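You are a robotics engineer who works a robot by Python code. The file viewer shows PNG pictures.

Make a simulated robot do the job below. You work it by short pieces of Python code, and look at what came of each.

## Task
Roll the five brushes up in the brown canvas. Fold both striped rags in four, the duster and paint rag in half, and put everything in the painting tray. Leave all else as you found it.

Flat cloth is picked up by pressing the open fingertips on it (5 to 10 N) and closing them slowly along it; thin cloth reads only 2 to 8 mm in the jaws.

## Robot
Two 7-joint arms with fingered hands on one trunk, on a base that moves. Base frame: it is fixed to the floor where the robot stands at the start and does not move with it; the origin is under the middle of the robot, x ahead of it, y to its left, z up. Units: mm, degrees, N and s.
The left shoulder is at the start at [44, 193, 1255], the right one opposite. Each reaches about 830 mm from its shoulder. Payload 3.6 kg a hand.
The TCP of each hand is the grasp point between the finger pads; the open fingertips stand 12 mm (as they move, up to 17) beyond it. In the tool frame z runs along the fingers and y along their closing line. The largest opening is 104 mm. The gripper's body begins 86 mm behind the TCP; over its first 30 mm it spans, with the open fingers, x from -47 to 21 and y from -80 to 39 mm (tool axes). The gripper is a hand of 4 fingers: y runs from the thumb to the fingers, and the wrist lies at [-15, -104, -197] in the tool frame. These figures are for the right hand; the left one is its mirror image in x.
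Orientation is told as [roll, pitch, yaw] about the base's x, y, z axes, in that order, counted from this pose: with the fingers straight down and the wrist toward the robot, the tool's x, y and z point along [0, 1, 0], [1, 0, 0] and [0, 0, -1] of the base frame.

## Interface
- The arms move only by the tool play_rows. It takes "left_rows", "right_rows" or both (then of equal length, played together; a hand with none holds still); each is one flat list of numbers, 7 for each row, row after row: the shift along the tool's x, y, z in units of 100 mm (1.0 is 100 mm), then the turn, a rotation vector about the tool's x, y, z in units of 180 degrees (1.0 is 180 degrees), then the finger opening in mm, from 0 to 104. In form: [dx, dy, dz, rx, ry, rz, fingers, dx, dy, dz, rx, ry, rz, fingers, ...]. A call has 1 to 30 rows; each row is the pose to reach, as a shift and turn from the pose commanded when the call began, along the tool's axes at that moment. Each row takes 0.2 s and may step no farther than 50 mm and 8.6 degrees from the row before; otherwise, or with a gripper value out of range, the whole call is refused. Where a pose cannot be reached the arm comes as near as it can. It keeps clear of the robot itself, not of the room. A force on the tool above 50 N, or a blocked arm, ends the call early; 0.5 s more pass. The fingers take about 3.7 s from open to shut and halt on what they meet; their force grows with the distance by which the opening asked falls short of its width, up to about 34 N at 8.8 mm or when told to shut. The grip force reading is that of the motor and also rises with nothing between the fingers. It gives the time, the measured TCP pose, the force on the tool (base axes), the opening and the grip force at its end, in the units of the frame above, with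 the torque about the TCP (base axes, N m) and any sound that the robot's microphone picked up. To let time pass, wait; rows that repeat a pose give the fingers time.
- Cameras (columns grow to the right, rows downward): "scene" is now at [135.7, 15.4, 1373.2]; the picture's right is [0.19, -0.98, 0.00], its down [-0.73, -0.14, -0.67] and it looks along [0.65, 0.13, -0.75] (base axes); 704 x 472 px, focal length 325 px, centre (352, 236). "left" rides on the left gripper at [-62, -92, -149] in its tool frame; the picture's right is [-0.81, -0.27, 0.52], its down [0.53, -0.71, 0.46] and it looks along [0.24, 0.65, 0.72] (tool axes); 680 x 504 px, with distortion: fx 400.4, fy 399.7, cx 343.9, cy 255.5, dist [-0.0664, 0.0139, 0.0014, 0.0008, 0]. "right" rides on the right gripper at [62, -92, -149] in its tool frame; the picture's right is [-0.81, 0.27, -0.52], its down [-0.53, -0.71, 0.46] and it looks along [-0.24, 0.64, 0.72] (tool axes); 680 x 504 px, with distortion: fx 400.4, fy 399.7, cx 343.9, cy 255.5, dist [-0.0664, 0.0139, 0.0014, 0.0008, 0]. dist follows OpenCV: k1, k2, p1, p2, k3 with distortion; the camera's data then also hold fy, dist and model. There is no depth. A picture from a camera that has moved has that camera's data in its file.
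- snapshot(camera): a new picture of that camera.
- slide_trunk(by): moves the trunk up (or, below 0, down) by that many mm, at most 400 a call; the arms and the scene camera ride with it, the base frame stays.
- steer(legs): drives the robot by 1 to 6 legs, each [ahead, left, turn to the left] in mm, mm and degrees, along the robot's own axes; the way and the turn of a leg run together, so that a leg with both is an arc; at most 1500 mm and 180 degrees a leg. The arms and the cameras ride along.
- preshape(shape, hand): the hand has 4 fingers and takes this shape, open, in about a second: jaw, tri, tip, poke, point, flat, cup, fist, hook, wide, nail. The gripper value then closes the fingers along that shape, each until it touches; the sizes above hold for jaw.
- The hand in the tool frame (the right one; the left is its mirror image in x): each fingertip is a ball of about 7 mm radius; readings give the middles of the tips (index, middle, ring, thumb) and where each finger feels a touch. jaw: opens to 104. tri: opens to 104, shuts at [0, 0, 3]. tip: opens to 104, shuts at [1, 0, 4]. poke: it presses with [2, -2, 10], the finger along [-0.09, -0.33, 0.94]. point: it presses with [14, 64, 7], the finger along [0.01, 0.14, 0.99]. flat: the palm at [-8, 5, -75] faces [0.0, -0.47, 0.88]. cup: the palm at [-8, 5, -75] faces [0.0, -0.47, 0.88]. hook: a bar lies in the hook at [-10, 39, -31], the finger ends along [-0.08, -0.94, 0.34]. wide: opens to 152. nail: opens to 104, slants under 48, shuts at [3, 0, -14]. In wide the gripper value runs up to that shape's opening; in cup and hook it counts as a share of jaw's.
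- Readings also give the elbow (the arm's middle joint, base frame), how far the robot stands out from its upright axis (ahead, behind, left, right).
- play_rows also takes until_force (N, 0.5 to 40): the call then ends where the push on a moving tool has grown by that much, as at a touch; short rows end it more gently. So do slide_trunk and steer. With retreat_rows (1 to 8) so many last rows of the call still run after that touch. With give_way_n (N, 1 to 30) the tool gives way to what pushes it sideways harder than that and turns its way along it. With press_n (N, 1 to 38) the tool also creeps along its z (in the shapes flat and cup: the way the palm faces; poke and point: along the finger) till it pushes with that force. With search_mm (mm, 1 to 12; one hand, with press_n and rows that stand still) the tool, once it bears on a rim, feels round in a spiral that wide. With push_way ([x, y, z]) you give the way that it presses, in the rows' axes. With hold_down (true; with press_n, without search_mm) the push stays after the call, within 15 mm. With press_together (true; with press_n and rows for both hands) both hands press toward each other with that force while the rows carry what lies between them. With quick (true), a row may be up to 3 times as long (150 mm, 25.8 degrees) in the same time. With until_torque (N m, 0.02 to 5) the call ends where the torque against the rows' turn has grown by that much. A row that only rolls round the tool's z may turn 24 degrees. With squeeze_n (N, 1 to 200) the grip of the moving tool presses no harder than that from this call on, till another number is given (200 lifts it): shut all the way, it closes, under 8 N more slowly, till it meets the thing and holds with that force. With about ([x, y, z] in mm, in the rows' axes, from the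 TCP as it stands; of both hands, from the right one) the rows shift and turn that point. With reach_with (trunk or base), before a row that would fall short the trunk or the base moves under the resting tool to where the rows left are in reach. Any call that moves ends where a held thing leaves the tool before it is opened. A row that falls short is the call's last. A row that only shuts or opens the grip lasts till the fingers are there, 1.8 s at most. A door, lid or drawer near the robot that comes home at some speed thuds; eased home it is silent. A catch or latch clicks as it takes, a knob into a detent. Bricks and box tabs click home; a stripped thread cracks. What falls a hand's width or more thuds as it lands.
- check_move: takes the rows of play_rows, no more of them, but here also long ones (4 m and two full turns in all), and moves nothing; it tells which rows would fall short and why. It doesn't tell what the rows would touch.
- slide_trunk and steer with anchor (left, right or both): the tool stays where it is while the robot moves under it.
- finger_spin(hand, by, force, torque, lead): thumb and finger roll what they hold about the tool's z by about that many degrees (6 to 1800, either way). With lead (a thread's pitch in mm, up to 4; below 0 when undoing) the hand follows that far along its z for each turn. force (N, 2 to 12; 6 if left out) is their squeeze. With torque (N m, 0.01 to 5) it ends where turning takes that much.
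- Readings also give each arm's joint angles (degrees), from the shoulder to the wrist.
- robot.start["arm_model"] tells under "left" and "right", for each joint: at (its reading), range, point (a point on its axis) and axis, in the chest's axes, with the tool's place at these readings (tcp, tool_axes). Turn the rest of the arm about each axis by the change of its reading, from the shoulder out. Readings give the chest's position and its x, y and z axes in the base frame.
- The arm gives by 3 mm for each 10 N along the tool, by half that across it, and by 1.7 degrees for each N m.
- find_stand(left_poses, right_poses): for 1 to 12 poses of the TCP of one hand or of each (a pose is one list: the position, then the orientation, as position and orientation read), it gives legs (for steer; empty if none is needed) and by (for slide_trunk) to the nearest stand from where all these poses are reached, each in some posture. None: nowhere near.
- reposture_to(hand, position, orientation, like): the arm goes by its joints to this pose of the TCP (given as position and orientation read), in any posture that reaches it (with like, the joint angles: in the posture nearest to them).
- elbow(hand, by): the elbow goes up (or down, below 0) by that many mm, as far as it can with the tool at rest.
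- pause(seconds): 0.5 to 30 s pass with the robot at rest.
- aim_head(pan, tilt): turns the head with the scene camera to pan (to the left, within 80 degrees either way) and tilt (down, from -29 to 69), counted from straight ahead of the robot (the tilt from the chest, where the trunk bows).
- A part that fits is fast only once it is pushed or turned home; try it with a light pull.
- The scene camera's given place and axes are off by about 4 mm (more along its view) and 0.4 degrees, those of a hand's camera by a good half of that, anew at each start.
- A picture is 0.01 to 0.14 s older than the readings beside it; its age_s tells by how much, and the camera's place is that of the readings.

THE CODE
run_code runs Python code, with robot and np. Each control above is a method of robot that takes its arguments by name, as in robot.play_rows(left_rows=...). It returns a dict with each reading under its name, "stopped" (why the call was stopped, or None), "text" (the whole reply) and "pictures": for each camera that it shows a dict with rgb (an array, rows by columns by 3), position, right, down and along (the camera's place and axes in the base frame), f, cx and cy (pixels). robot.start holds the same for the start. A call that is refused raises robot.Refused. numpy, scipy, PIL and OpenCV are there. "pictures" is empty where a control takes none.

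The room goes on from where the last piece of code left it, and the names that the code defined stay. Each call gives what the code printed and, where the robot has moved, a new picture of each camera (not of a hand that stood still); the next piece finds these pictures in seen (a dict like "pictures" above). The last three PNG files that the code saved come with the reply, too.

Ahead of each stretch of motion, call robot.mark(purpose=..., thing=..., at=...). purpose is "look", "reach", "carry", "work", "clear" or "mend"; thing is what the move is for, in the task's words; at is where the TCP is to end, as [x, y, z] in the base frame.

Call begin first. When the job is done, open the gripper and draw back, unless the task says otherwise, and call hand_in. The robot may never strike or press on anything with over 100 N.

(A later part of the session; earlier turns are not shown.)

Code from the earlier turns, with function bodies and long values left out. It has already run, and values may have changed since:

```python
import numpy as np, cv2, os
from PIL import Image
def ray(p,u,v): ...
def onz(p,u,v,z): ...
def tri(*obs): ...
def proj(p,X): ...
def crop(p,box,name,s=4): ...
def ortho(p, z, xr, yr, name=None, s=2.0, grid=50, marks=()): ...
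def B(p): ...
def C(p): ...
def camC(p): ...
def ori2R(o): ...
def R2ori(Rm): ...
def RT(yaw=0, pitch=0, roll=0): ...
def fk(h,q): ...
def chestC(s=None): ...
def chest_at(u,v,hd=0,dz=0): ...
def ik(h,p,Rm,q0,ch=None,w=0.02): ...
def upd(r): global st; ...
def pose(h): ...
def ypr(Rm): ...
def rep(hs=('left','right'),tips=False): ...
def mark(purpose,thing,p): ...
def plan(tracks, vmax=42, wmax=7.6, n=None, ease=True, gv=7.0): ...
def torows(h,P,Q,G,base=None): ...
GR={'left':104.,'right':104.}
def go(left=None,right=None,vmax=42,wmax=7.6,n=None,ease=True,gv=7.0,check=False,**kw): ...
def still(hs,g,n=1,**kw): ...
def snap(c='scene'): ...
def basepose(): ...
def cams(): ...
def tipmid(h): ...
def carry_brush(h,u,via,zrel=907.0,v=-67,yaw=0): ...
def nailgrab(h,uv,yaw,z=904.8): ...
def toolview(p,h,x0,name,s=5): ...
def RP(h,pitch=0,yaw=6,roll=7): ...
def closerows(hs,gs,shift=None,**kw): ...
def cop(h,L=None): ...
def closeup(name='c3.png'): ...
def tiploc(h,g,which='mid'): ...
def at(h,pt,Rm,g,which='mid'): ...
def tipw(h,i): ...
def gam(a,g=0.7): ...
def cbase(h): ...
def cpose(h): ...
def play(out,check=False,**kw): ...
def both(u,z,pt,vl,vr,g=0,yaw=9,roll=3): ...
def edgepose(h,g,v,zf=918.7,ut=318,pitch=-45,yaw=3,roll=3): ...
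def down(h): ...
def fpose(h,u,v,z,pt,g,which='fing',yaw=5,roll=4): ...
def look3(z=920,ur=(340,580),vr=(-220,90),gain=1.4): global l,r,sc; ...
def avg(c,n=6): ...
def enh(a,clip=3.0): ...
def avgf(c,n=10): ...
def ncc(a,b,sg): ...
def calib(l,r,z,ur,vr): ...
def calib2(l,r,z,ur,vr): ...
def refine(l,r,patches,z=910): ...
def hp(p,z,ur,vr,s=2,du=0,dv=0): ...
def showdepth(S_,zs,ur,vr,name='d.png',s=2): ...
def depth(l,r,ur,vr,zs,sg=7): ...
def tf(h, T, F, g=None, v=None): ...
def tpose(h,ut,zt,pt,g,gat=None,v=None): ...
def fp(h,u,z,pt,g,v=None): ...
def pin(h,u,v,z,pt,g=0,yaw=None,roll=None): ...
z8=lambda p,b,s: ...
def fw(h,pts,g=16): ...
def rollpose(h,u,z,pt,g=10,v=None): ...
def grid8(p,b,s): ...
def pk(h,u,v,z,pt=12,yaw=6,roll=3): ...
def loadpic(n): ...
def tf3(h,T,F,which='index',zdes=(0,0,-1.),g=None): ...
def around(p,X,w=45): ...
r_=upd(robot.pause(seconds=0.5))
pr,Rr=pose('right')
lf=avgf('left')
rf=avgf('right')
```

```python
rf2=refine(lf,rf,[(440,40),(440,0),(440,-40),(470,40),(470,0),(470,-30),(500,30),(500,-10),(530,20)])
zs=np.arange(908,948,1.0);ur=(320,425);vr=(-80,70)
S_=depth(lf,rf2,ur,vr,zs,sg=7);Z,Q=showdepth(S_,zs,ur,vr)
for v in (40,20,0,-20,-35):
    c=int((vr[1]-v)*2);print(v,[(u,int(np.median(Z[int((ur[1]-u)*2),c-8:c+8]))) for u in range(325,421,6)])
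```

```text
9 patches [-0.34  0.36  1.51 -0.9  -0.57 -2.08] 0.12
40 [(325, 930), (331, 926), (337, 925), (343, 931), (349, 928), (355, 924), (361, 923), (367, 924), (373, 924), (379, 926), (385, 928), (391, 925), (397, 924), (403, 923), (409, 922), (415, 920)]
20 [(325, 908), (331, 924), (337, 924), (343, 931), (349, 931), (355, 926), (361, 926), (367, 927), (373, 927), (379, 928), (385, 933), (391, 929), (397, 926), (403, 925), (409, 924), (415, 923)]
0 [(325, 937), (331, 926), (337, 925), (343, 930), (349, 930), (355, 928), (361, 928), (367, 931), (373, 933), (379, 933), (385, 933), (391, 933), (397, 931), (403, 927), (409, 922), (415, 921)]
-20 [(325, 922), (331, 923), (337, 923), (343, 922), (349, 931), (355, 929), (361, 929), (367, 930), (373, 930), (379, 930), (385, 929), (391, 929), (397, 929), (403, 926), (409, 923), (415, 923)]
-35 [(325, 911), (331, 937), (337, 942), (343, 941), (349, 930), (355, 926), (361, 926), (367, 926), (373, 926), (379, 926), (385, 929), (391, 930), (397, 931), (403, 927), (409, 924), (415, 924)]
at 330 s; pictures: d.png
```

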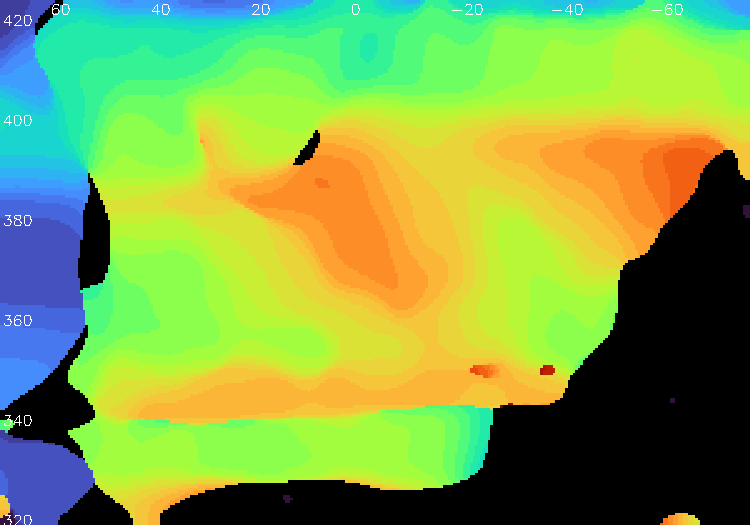

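```python
VR=-42;YR=[0,0]
g=70
A=tf('right',(358,940),(358+g+14.5,939));Bp=tf('right',(350,929),(350+g+14.5,928));Cp=tf('right',(342,921.8),(342+g+14.5,920))
mark('reach','canvas roll',Cp[0])
go(right=[A,Bp,Cp],vmax=12,gv=5)
rep(['right'],tips=True)
mark('work','canvas roll',Cp[0])
still('right',25,6,squeeze_n=7)
rep(['right'],tips=True)
lf=avgf('left',5);rf=avgf('right',5)
Image.fromarray(np.hstack([z8(lf,(430,20,680,400),2.5),z8(rf,(0,100,480,480),2.5)])).save('a.png')
```

```text
t 332.3 stopped: None
  right [384.2 -42.3 924.5] ypr [ 0.1  0.2 -0.1] w 71.0 gf 0.0 F [-0.2  0.1  0.8] q [44, 16, -69, 111, 4, -96, 71] elb [ 202. -330. 1064.]
    tips [[6.5, 42.2, 3.5], [-10.2, 42.6, 3.7], [-28.3, 42.5, 0.2], [0.6, -43.5, 3.8]] -> [[426.4, -35.8, 920.8], [426.8, -52.5, 920.7], [426.8, -70.5, 924.2], [340.7, -41.8, 920.9]] {}
  extra {"right joints allow a turn about the tool's z of": [30.0, -240.0]}
t 334.5 stopped: None
  right [384.8 -42.3 925.7] ypr [0.1 0.1 0. ] w 28.7 gf 4.8 F [ 0.6 -0.2  2.9] q [44, 16, -69, 111, 4, -96, 71] elb [ 202. -330. 1064.]
    tips [[6.1, 19.2, 3.1], [-10.8, 19.1, 4.6], [-28.2, 16.5, -0.4], [-0.4, -25.3, 2.9]] -> [[403.9, -36.1, 922.6], [403.9, -53.0, 921.1], [401.3, -70.5, 926.1], [359.5, -42.7, 922.8]] {'right_touch': [[7.1, 12.9, 4.4], None, None, [-0.3, -20.8, 7.0]]}
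  extra {'left_mean force': [-0.05, -0.45, 0.56], 'right_mean force': [0.06, 0.06, 1.98], "right joints allow a turn about the tool's z of": [30.0, -240.0]}
at 335 s; pictures: scene, right, a.png
```

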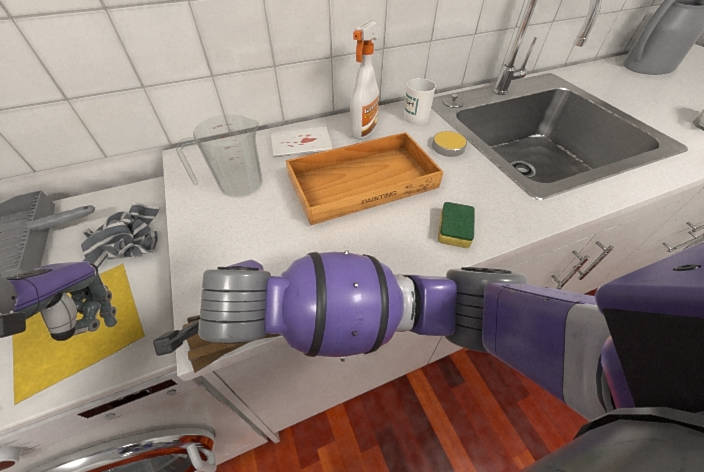

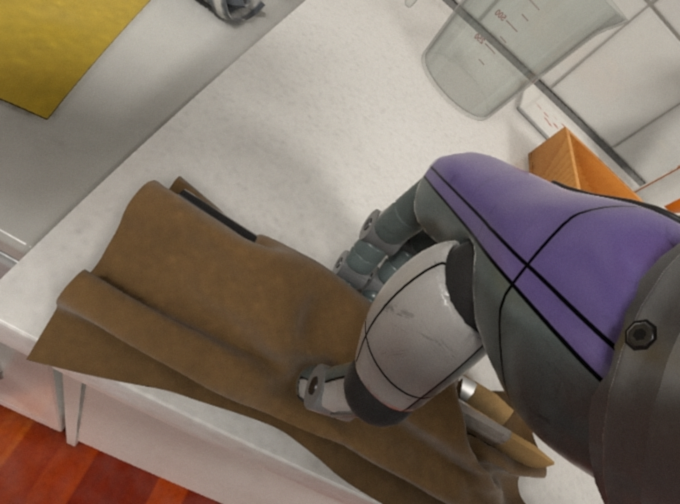

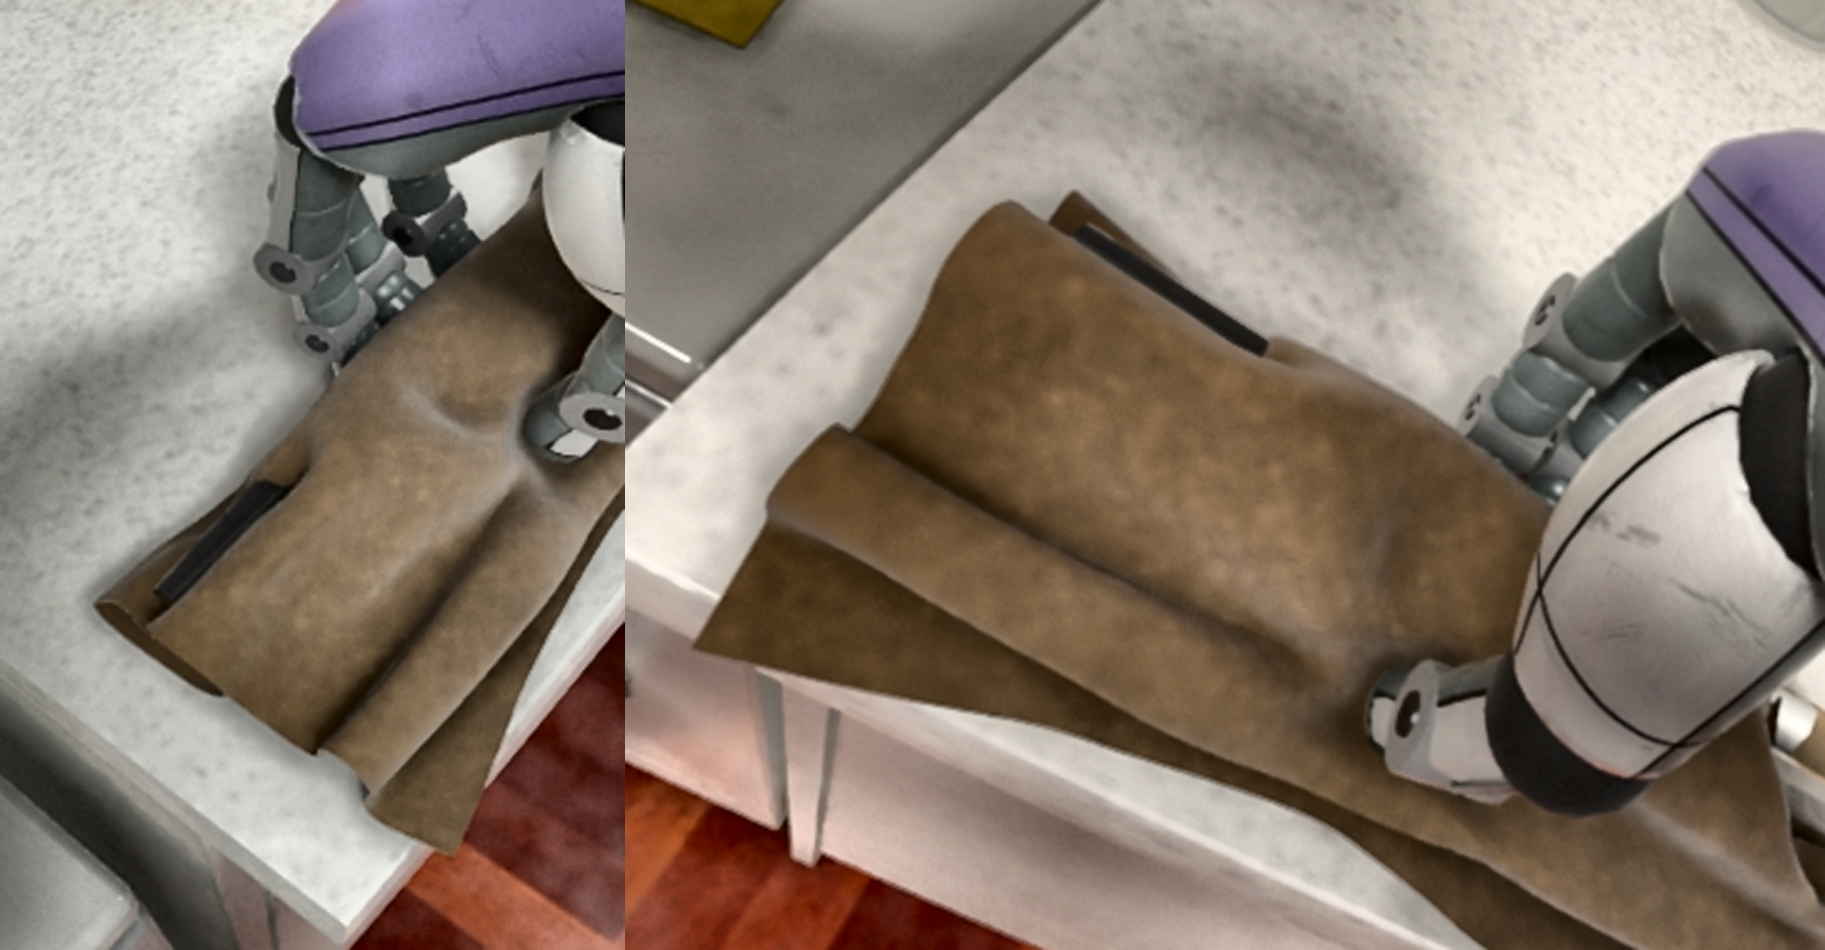

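```python
still('right',14,3,squeeze_n=7)
rep(['right'],tips=True)
pr,Rr=cpose('right')
mark('work','canvas roll',(410,-42,1005))
go(right=[(pr+[2,0,12],Rr,14),((395,-42,965),RT(0,3,0),14),((410,-42,1005),RT(0,8,0),14)],vmax=12)
rep(['right'],tips=True)
lf=avgf('left',5);rf=avgf('right',5)
Image.fromarray(np.hstack([z8(lf,(400,0,680,380),2.5),z8(rf,(0,100,480,480),2.5)])).save('a.png')
```

```text
t 335.3 stopped: None
  right [384.8 -42.3 925.7] ypr [0.1 0.1 0. ] w 28.7 gf 5.2 F [ 0.5 -0.1  2.9] q [44, 16, -69, 111, 4, -96, 71] elb [ 202. -330. 1064.]
    tips [[6.1, 19.2, 3.1], [-10.8, 19.1, 4.6], [-28.2, 16.5, -0.4], [-0.4, -25.3, 2.9]] -> [[403.9, -36.1, 922.6], [403.9, -53.0, 921.1], [401.3, -70.5, 926.1], [359.5, -42.7, 922.8]] {'right_touch': [[6.3, 13.6, 5.6], None, None, [-0.4, -20.5, 7.8]]}
  extra {'left_mean force': [-0.03, -0.44, 0.54], 'right_mean force': [0.57, 0.03, 2.83], "right joints allow a turn about the tool's z of": [30.0, -240.0]}
t 337.6 stopped: None
  right [ 409.3  -41.9 1005. ] ypr [ 0.1  8.1 -0.3] w 12.2 gf 1.3 F [-0.3 -0.2 -0.2] q [56, 13, -62, 109, 24, -106, 67] elb [ 254. -314. 1111.]
    tips [[5.3, 9.6, 3.4], [-11.5, 10.3, 3.8], [-28.1, 4.8, -0.2], [0.3, -17.1, 1.5]] -> [[418.3, -36.6, 1000.3], [419.0, -53.4, 999.8], [414.2, -70.0, 1004.7], [392.2, -41.7, 1005.9]] {}
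  extra {"right joints allow a turn about the tool's z of": [110.0, -220.0]}
at 338 s; pictures: scene, right, a.png
```

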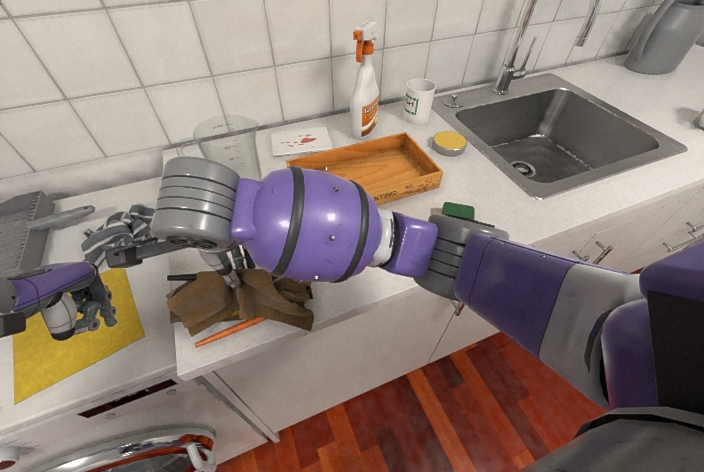

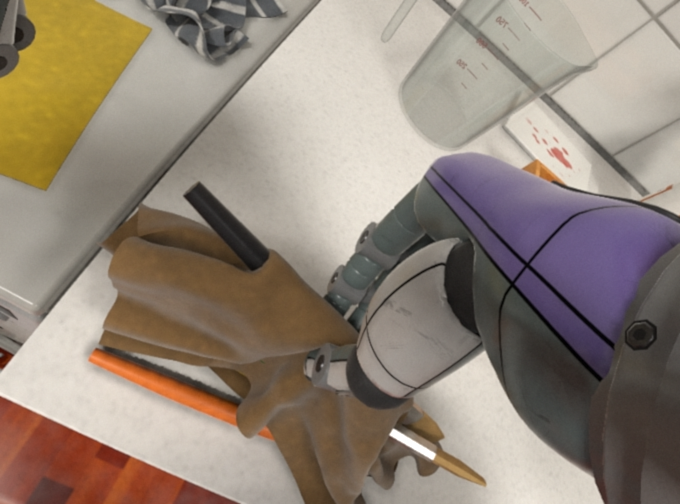

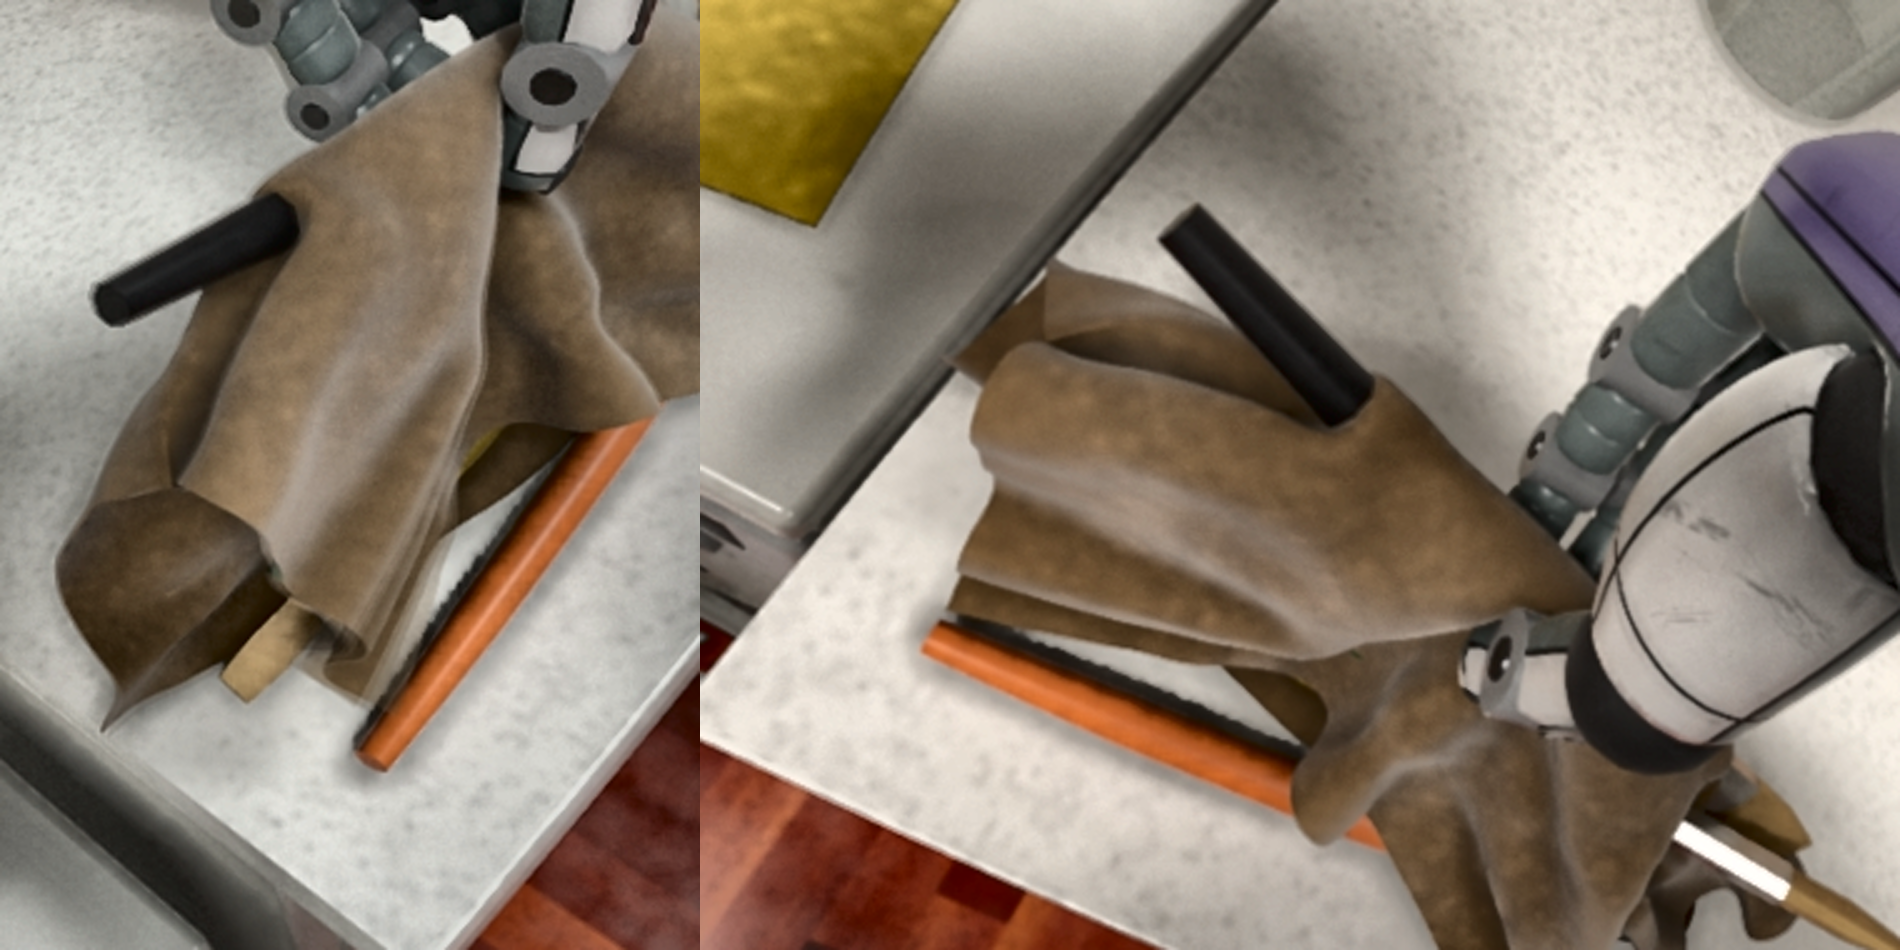

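```python
lf=avgf('left',8);rf=avgf('right',8);sf=avgf('scene',8)
look3(918,ur=(300,480),vr=(-210,100))
Image.fromarray(grid8(sf,(150,230,340,380),7)).save('a.png')
Image.fromarray(np.hstack([z8(lf,(430,0,680,380),2.6),z8(rf,(60,150,520,504),2.6*380/354)[:988]])).save('b.png')
```

```text
at 338 s; pictures: l3.png, a.png, b.png
```

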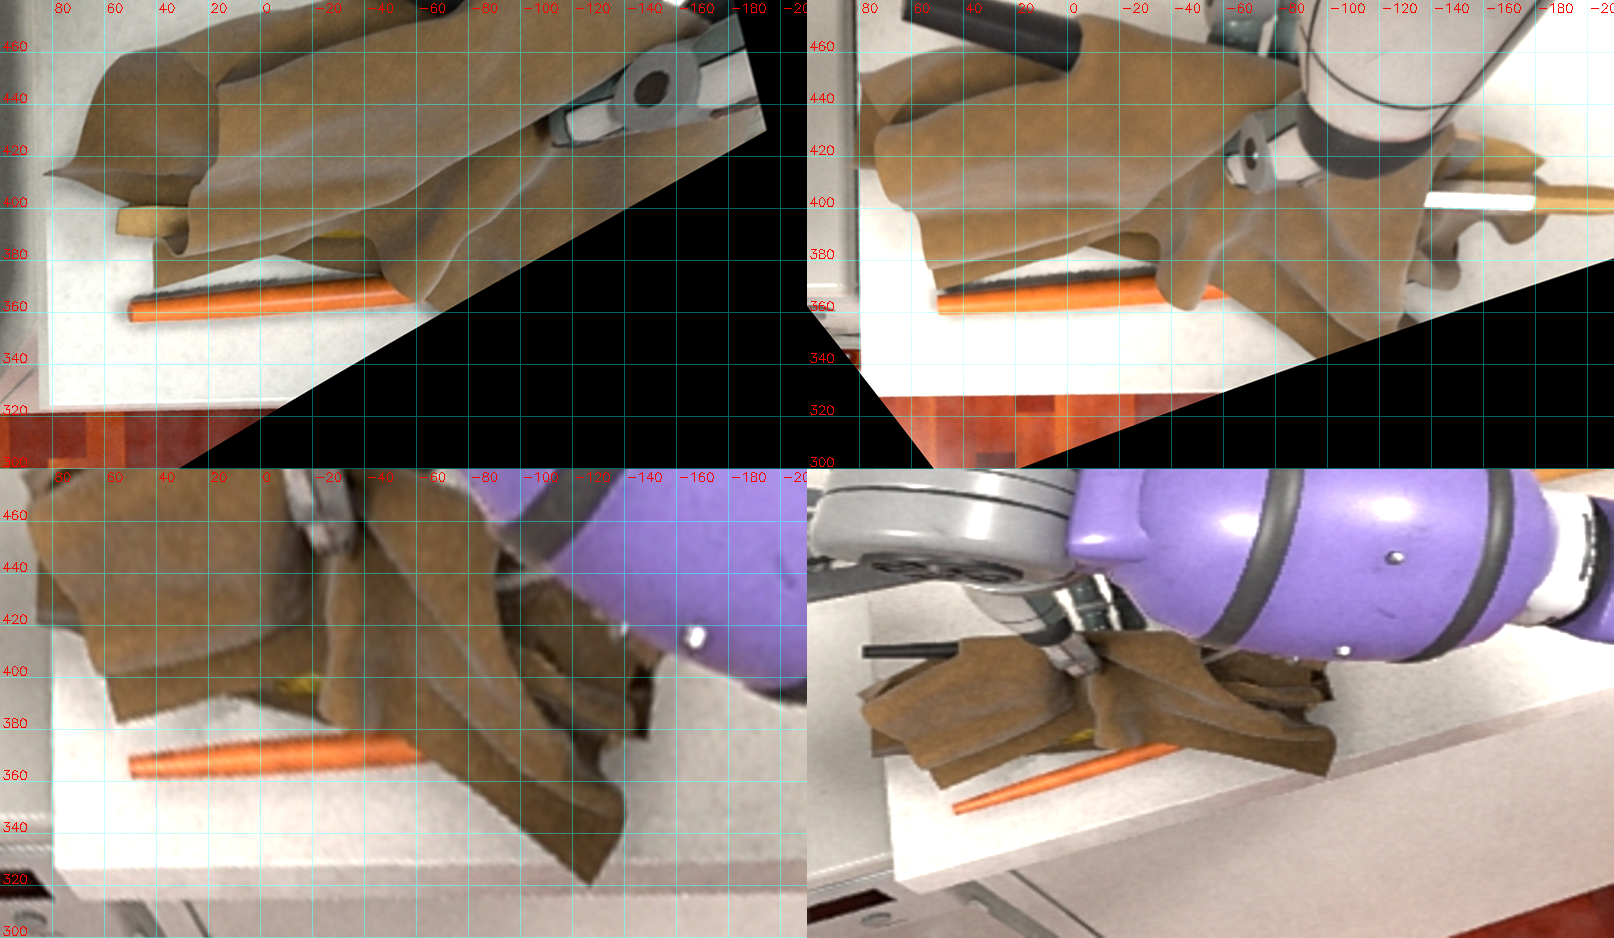

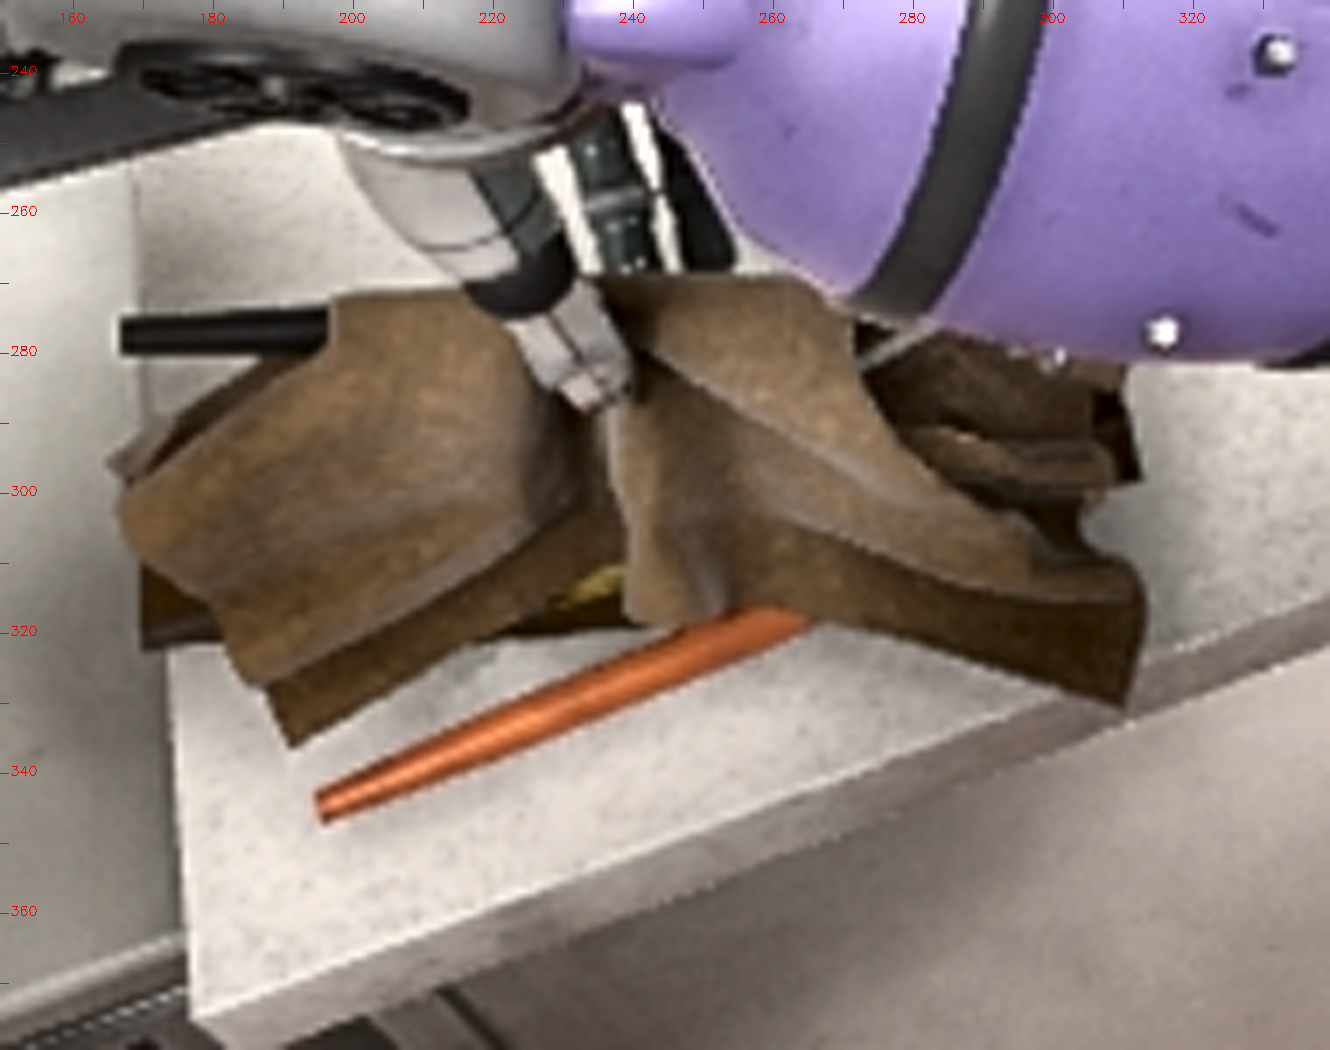

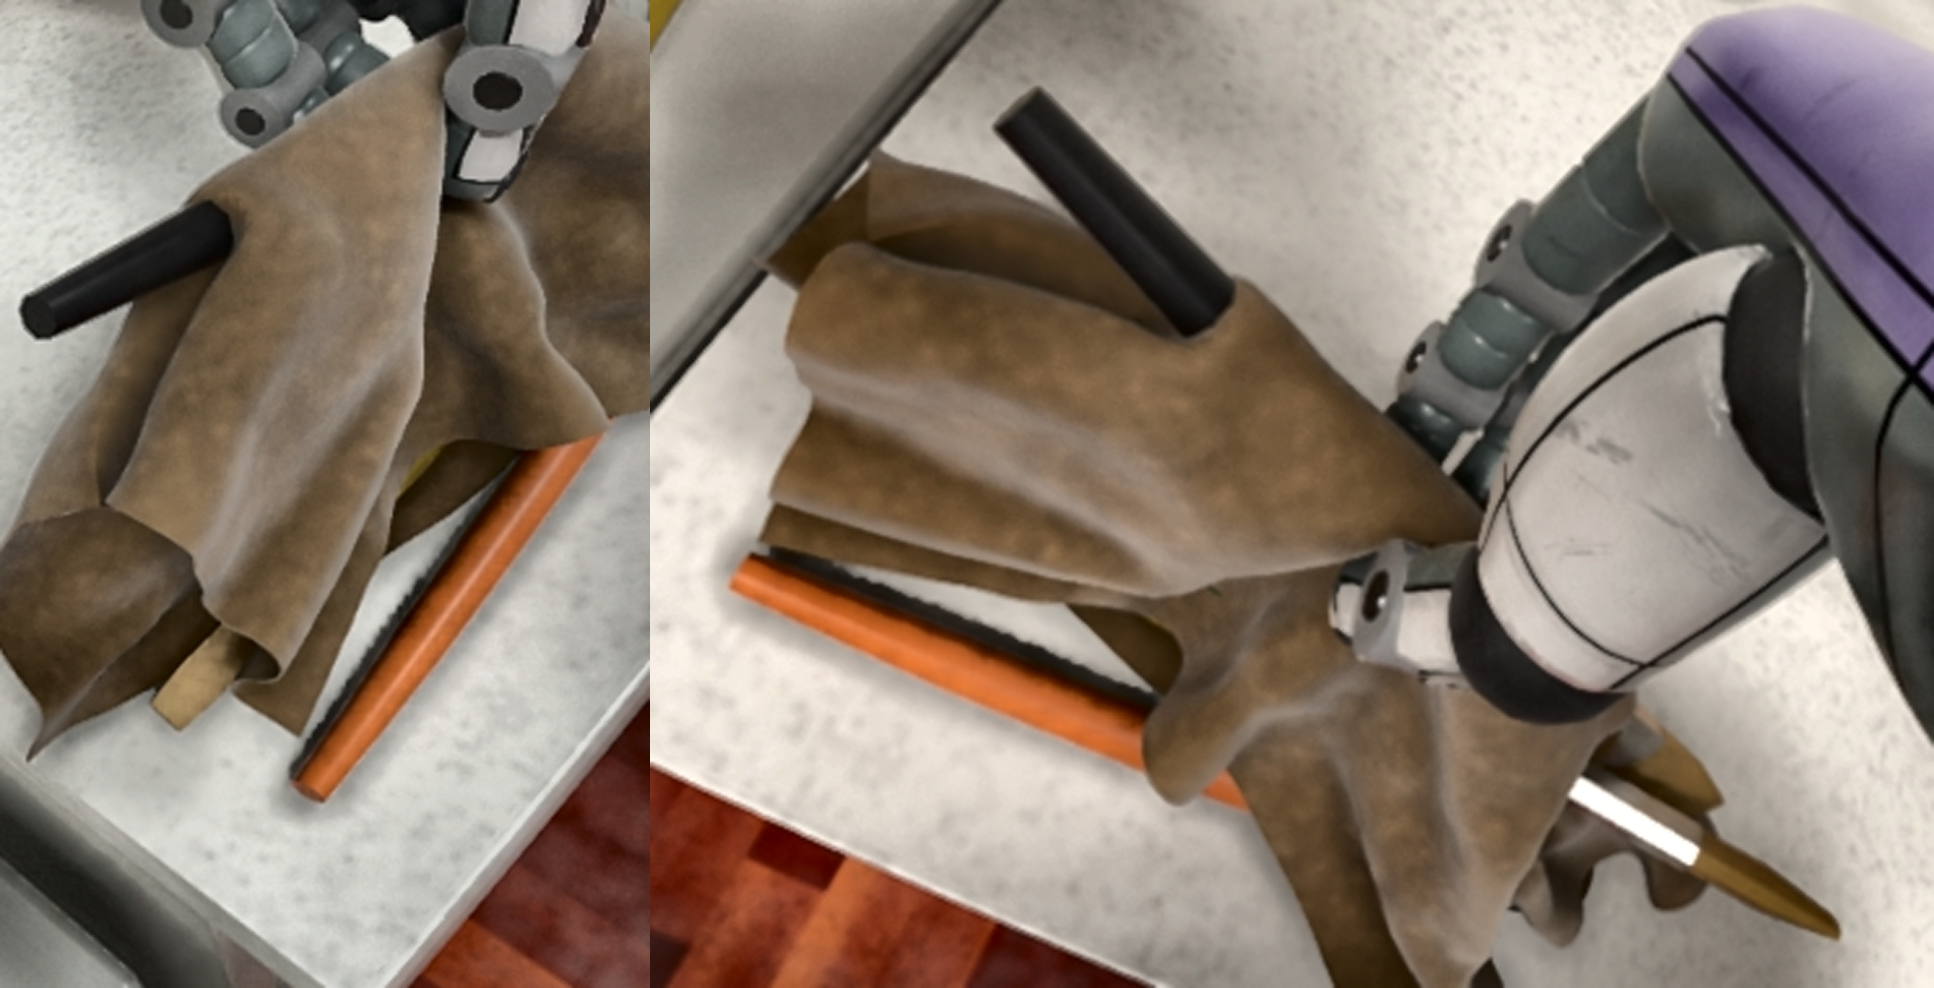

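```python
e=tri((lf,444.6,123.1),(rf,190.8,188.3));c=tri((lf,515.4,87.7),(rf,259.6,261.1));print(e,c)
print(tri((sf,167,277.5),(rf,190.8,188.3)),tri((sf,196.5,277),(rf,259.6,261.1)))
d=(c[0]-e[0]);d/=np.linalg.norm(d);print(d,[(e[0]+d*s).round(1) for s in (95,130,188)])
print([tipw('right',i).round(1) for i in range(4)])
Image.fromarray(np.hstack([grid8(rf,(340,370,520,504),6)])).save('a.png')
Image.fromarray(np.clip(lf['rgb']*1.3,0,255).astype(np.uint8)).resize((1360,1008),Image.BICUBIC).save('l.png')
```

```text
(array([ 414.2,   42.7, 1030.9]), [1.3, 1.3]) (array([ 408.6,    6.7, 1020.5]), [1.9, 1.9])
(array([ 409.3,   40.2, 1043.6]), [1.2, 1.2]) (array([ 409.1,    6.9, 1025.7]), [1.2, 1.2])
[-0.14780305 -0.95016248 -0.27449138] [array([ 400.2,  -47.6, 1004.8]), array([395. , -80.8, 995.2]), array([ 386.4, -135.9,  979.3])]
[array([ 418.3,  -36.6, 1000.3]), array([419. , -53.4, 999.8]), array([ 414.2,  -70. , 1004.7]), array([ 392.2,  -41.7, 1005.9])]
at 338 s; pictures: a.png, l.png
```

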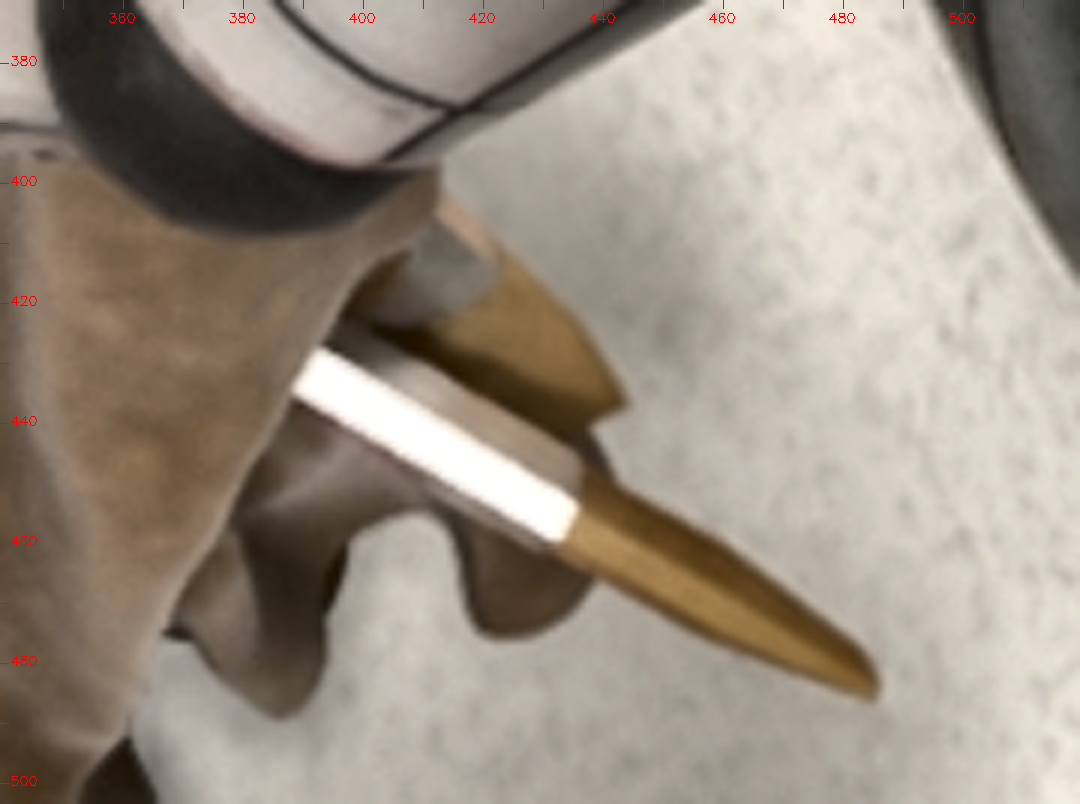

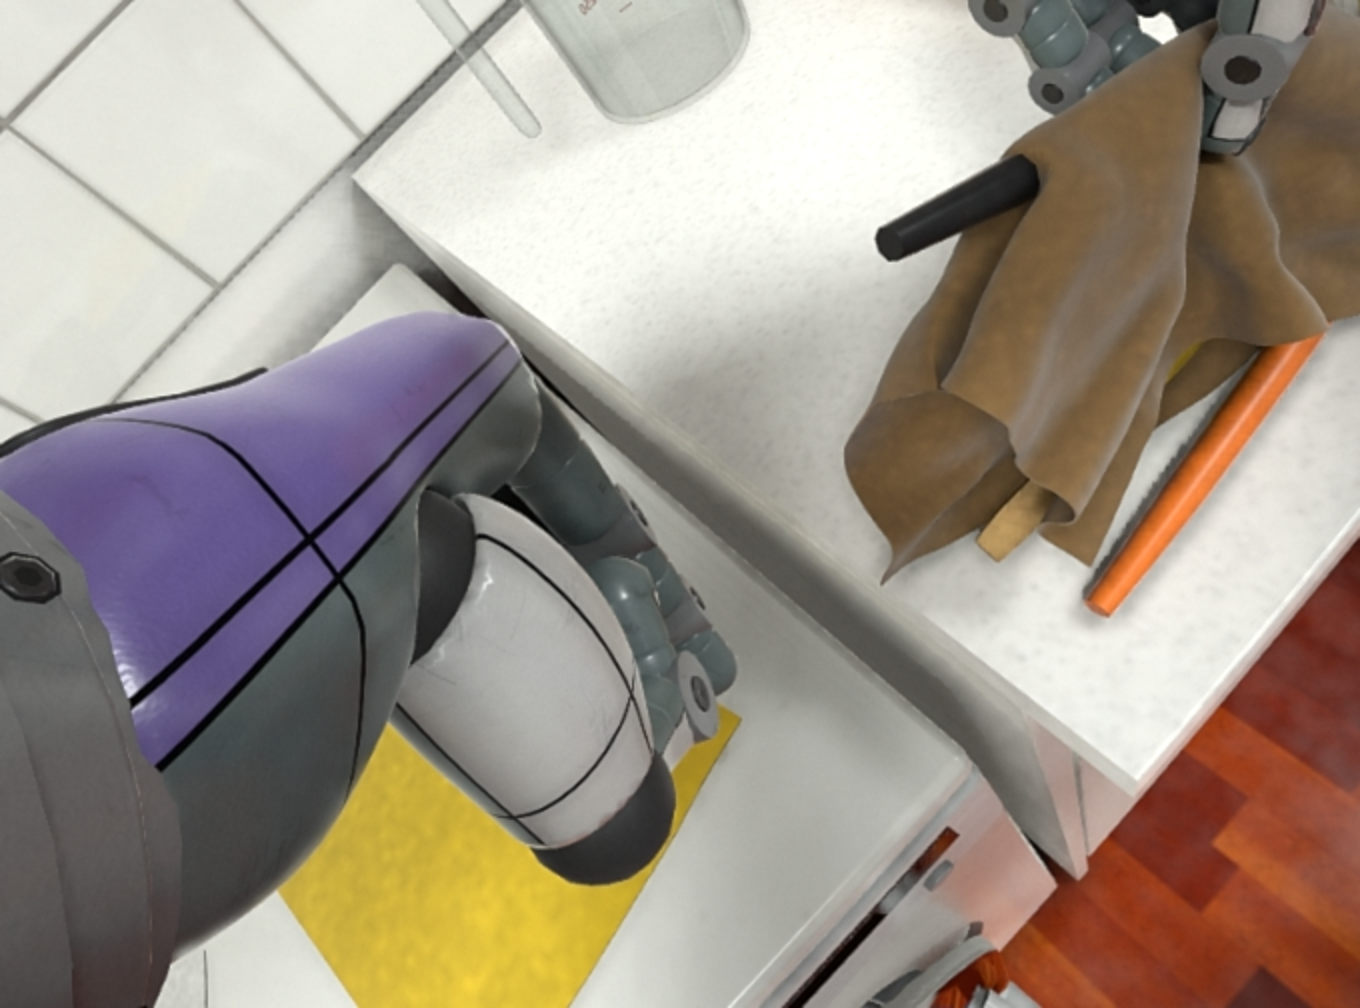

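```python
print(tri((sf,272.5,281),(rf,390,433)),tri((sf,283,275.5),(rf,432,459)))
for z in (990,1000,1010,1020,1030):
    a=onz(rf,392,430,z);print(z,a.round(1))
# tip and ferrule start are 62 mm apart
for zt in (990,1000,1010,1020,1030,1040):
    print(zt,onz(rf,486,485,zt).round(1),onz(rf,434,455,zt).round(1))
def Rax(axis,up=(0,0,-1.),h='left'):
    x=np.array(axis,float);x/=np.linalg.norm(x);z=np.array(up,float);z=z-x*(z@x);z/=np.linalg.norm(z);return np.stack([x,np.cross(z,x),z],1)
ax=np.array([0.10,0.955,0.28]);Rm=Rax(ax);print(ypr(Rm))
for rl in (15,22,30):
    Rm=RP('left',0,6,rl);P_=np.array([412,27,1027.])-Rm@np.array([2,0,1.])
    print(rl,ypr(Rm),Rm[:,2].round(2));go(left=[(P_+[0,30,30],Rm,40),(P_,Rm,40)],check=True)
```

```text
(array([384.8, -92.7, 990.9]), [1.6, 1.6]) (array([ 379.9, -110.5, 1003.6]), [1.5, 1.5])
990 [385.4 -92.6 990. ]
1000 [ 382.7  -86.2 1000. ]
1010 [ 380.   -79.8 1010. ]
1020 [ 377.4  -73.3 1020. ]
1030 [ 374.7  -66.9 1030. ]
990 [ 383.  -158.9  990. ] [ 384.2 -120.7  990. ]
1000 [ 380.4 -148.7 1000. ] [ 381.6 -112.7 1000. ]
1010 [ 377.9 -138.5 1010. ] [ 379.  -104.7 1010. ]
1020 [ 375.4 -128.3 1020. ] [ 376.4  -96.7 1020. ]
1030 [ 372.8 -118.1 1030. ] [ 373.8  -88.7 1030. ]
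1040 [ 370.3 -107.9 1040. ] [ 371.2  -80.6 1040. ]
[-6.   0.  16.3]
15 [ -6.   0. -15.] [-0.03 -0.26 -0.97]
9 rows; every row is in reach
left fingertips at the last pose, as now bent (base frame): [[386.0, 147.0, 1026.0], [377.0, 169.0, 1071.0], [370.0, 185.0, 1075.0], [381.0, 153.0, 1069.0]]
22 [ -6.   0. -22.] [-0.04 -0.37 -0.93]
9 rows; every row is in reach
left fingertips at the last pose, as now bent (base frame): [[386.0, 147.0, 1026.0], [375.0, 174.0, 1069.0], [369.0, 191.0, 1070.0], [380.0, 158.0, 1069.0]]
30 [ -6.   0. -30.] [-0.05 -0.5  -0.87]
9 rows; every row is in reach
left fingertips at the last pose, as now bent (base frame): [[386.0, 147.0, 1027.0], [374.0, 179.0, 1065.0], [368.0, 196.0, 1064.0], [378.0, 164.0, 1067.0]]
at 338 s; pictures: scene
```

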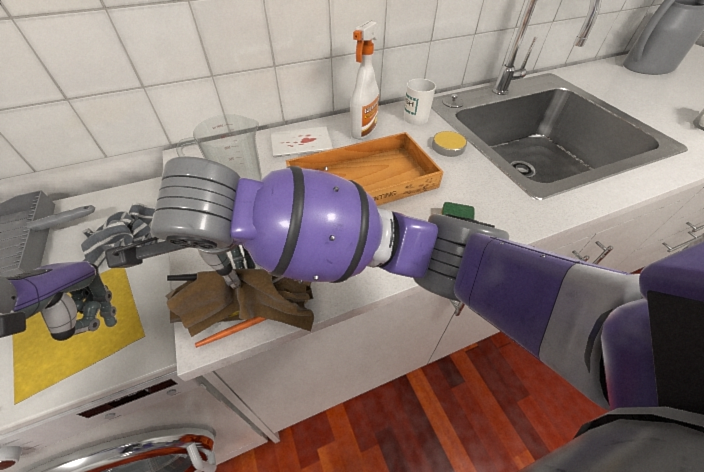

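```python
ax=np.array([0.10,0.965,0.24]);ax/=np.linalg.norm(ax)
Rm=Rax(np.array([0.10,0.98,0.15]),up=(np.sin(np.radians(50)),0,-np.cos(np.radians(50))));print(ypr(Rm))
G_=np.array([412,26,1027.]);P_=G_-Rm@np.array([2,0,1.])
mark('mend','black brush',P_)
upd(robot.preshape(shape='jaw',hand='left'));GR['left']=104.
r_=go(left=[(P_+ax*55,Rm,45),(P_,Rm,40)],check=True)
go(left=[(P_+ax*55,Rm,45)],gv=8)
rep(tips=True)
lf=avgf('left',5);rf=avgf('right',5)
Image.fromarray(np.hstack([grid8(lf,(340,130,680,470),2.6),grid8(rf,(0,60,340,400),2.6)])).save('a.png')
```

```text
[-15.9 -48.9  13.2]
12 rows; every row is in reach
left fingertips at the last pose, as now bent (base frame): [[425.0, 145.0, 1066.0], [421.0, 160.0, 1067.0], [413.0, 176.0, 1070.0], [348.0, 147.0, 982.0]]
t 341.8 stopped: None
  left [ 416.5   77.6 1040.3] ypr [-16.1 -49.1  13.7] w 45.8 gf 0.0 F [1.3 0.3 0.3] q [-11, 22, -14, 134, -30, -30, 35] elb [ -55.  226. 1023.]
    tips [[-6.3, 29.2, 4.2], [10.3, 29.6, 3.9], [27.2, 30.6, 0.3], [-0.8, -30.4, 2.6]] -> [[437.5, 66.2, 1058.7], [439.2, 82.5, 1061.8], [438.7, 98.8, 1067.5], [399.3, 82.4, 1015.5]] {}
  right [ 409.4  -41.7 1005.4] ypr [ 0.2  8.1 -0.2] w 10.5 gf 0.9 F [-0.2 -0.2 -0.3] q [56, 13, -62, 109, 24, -106, 67] elb [ 254. -314. 1111.]
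    tips [[5.8, 10.0, 4.1], [-10.3, 9.7, 4.3], [-28.1, 4.8, -0.2], [-0.5, -16.2, 3.0]] -> [[418.7, -35.9, 999.9], [418.4, -52.0, 999.8], [414.3, -69.8, 1005.0], [392.9, -42.3, 1004.7]] {}
  extra {"left joints allow a turn about the tool's z of": [160.0, -10.0]}
at 342 s; pictures: scene, left, a.png
```

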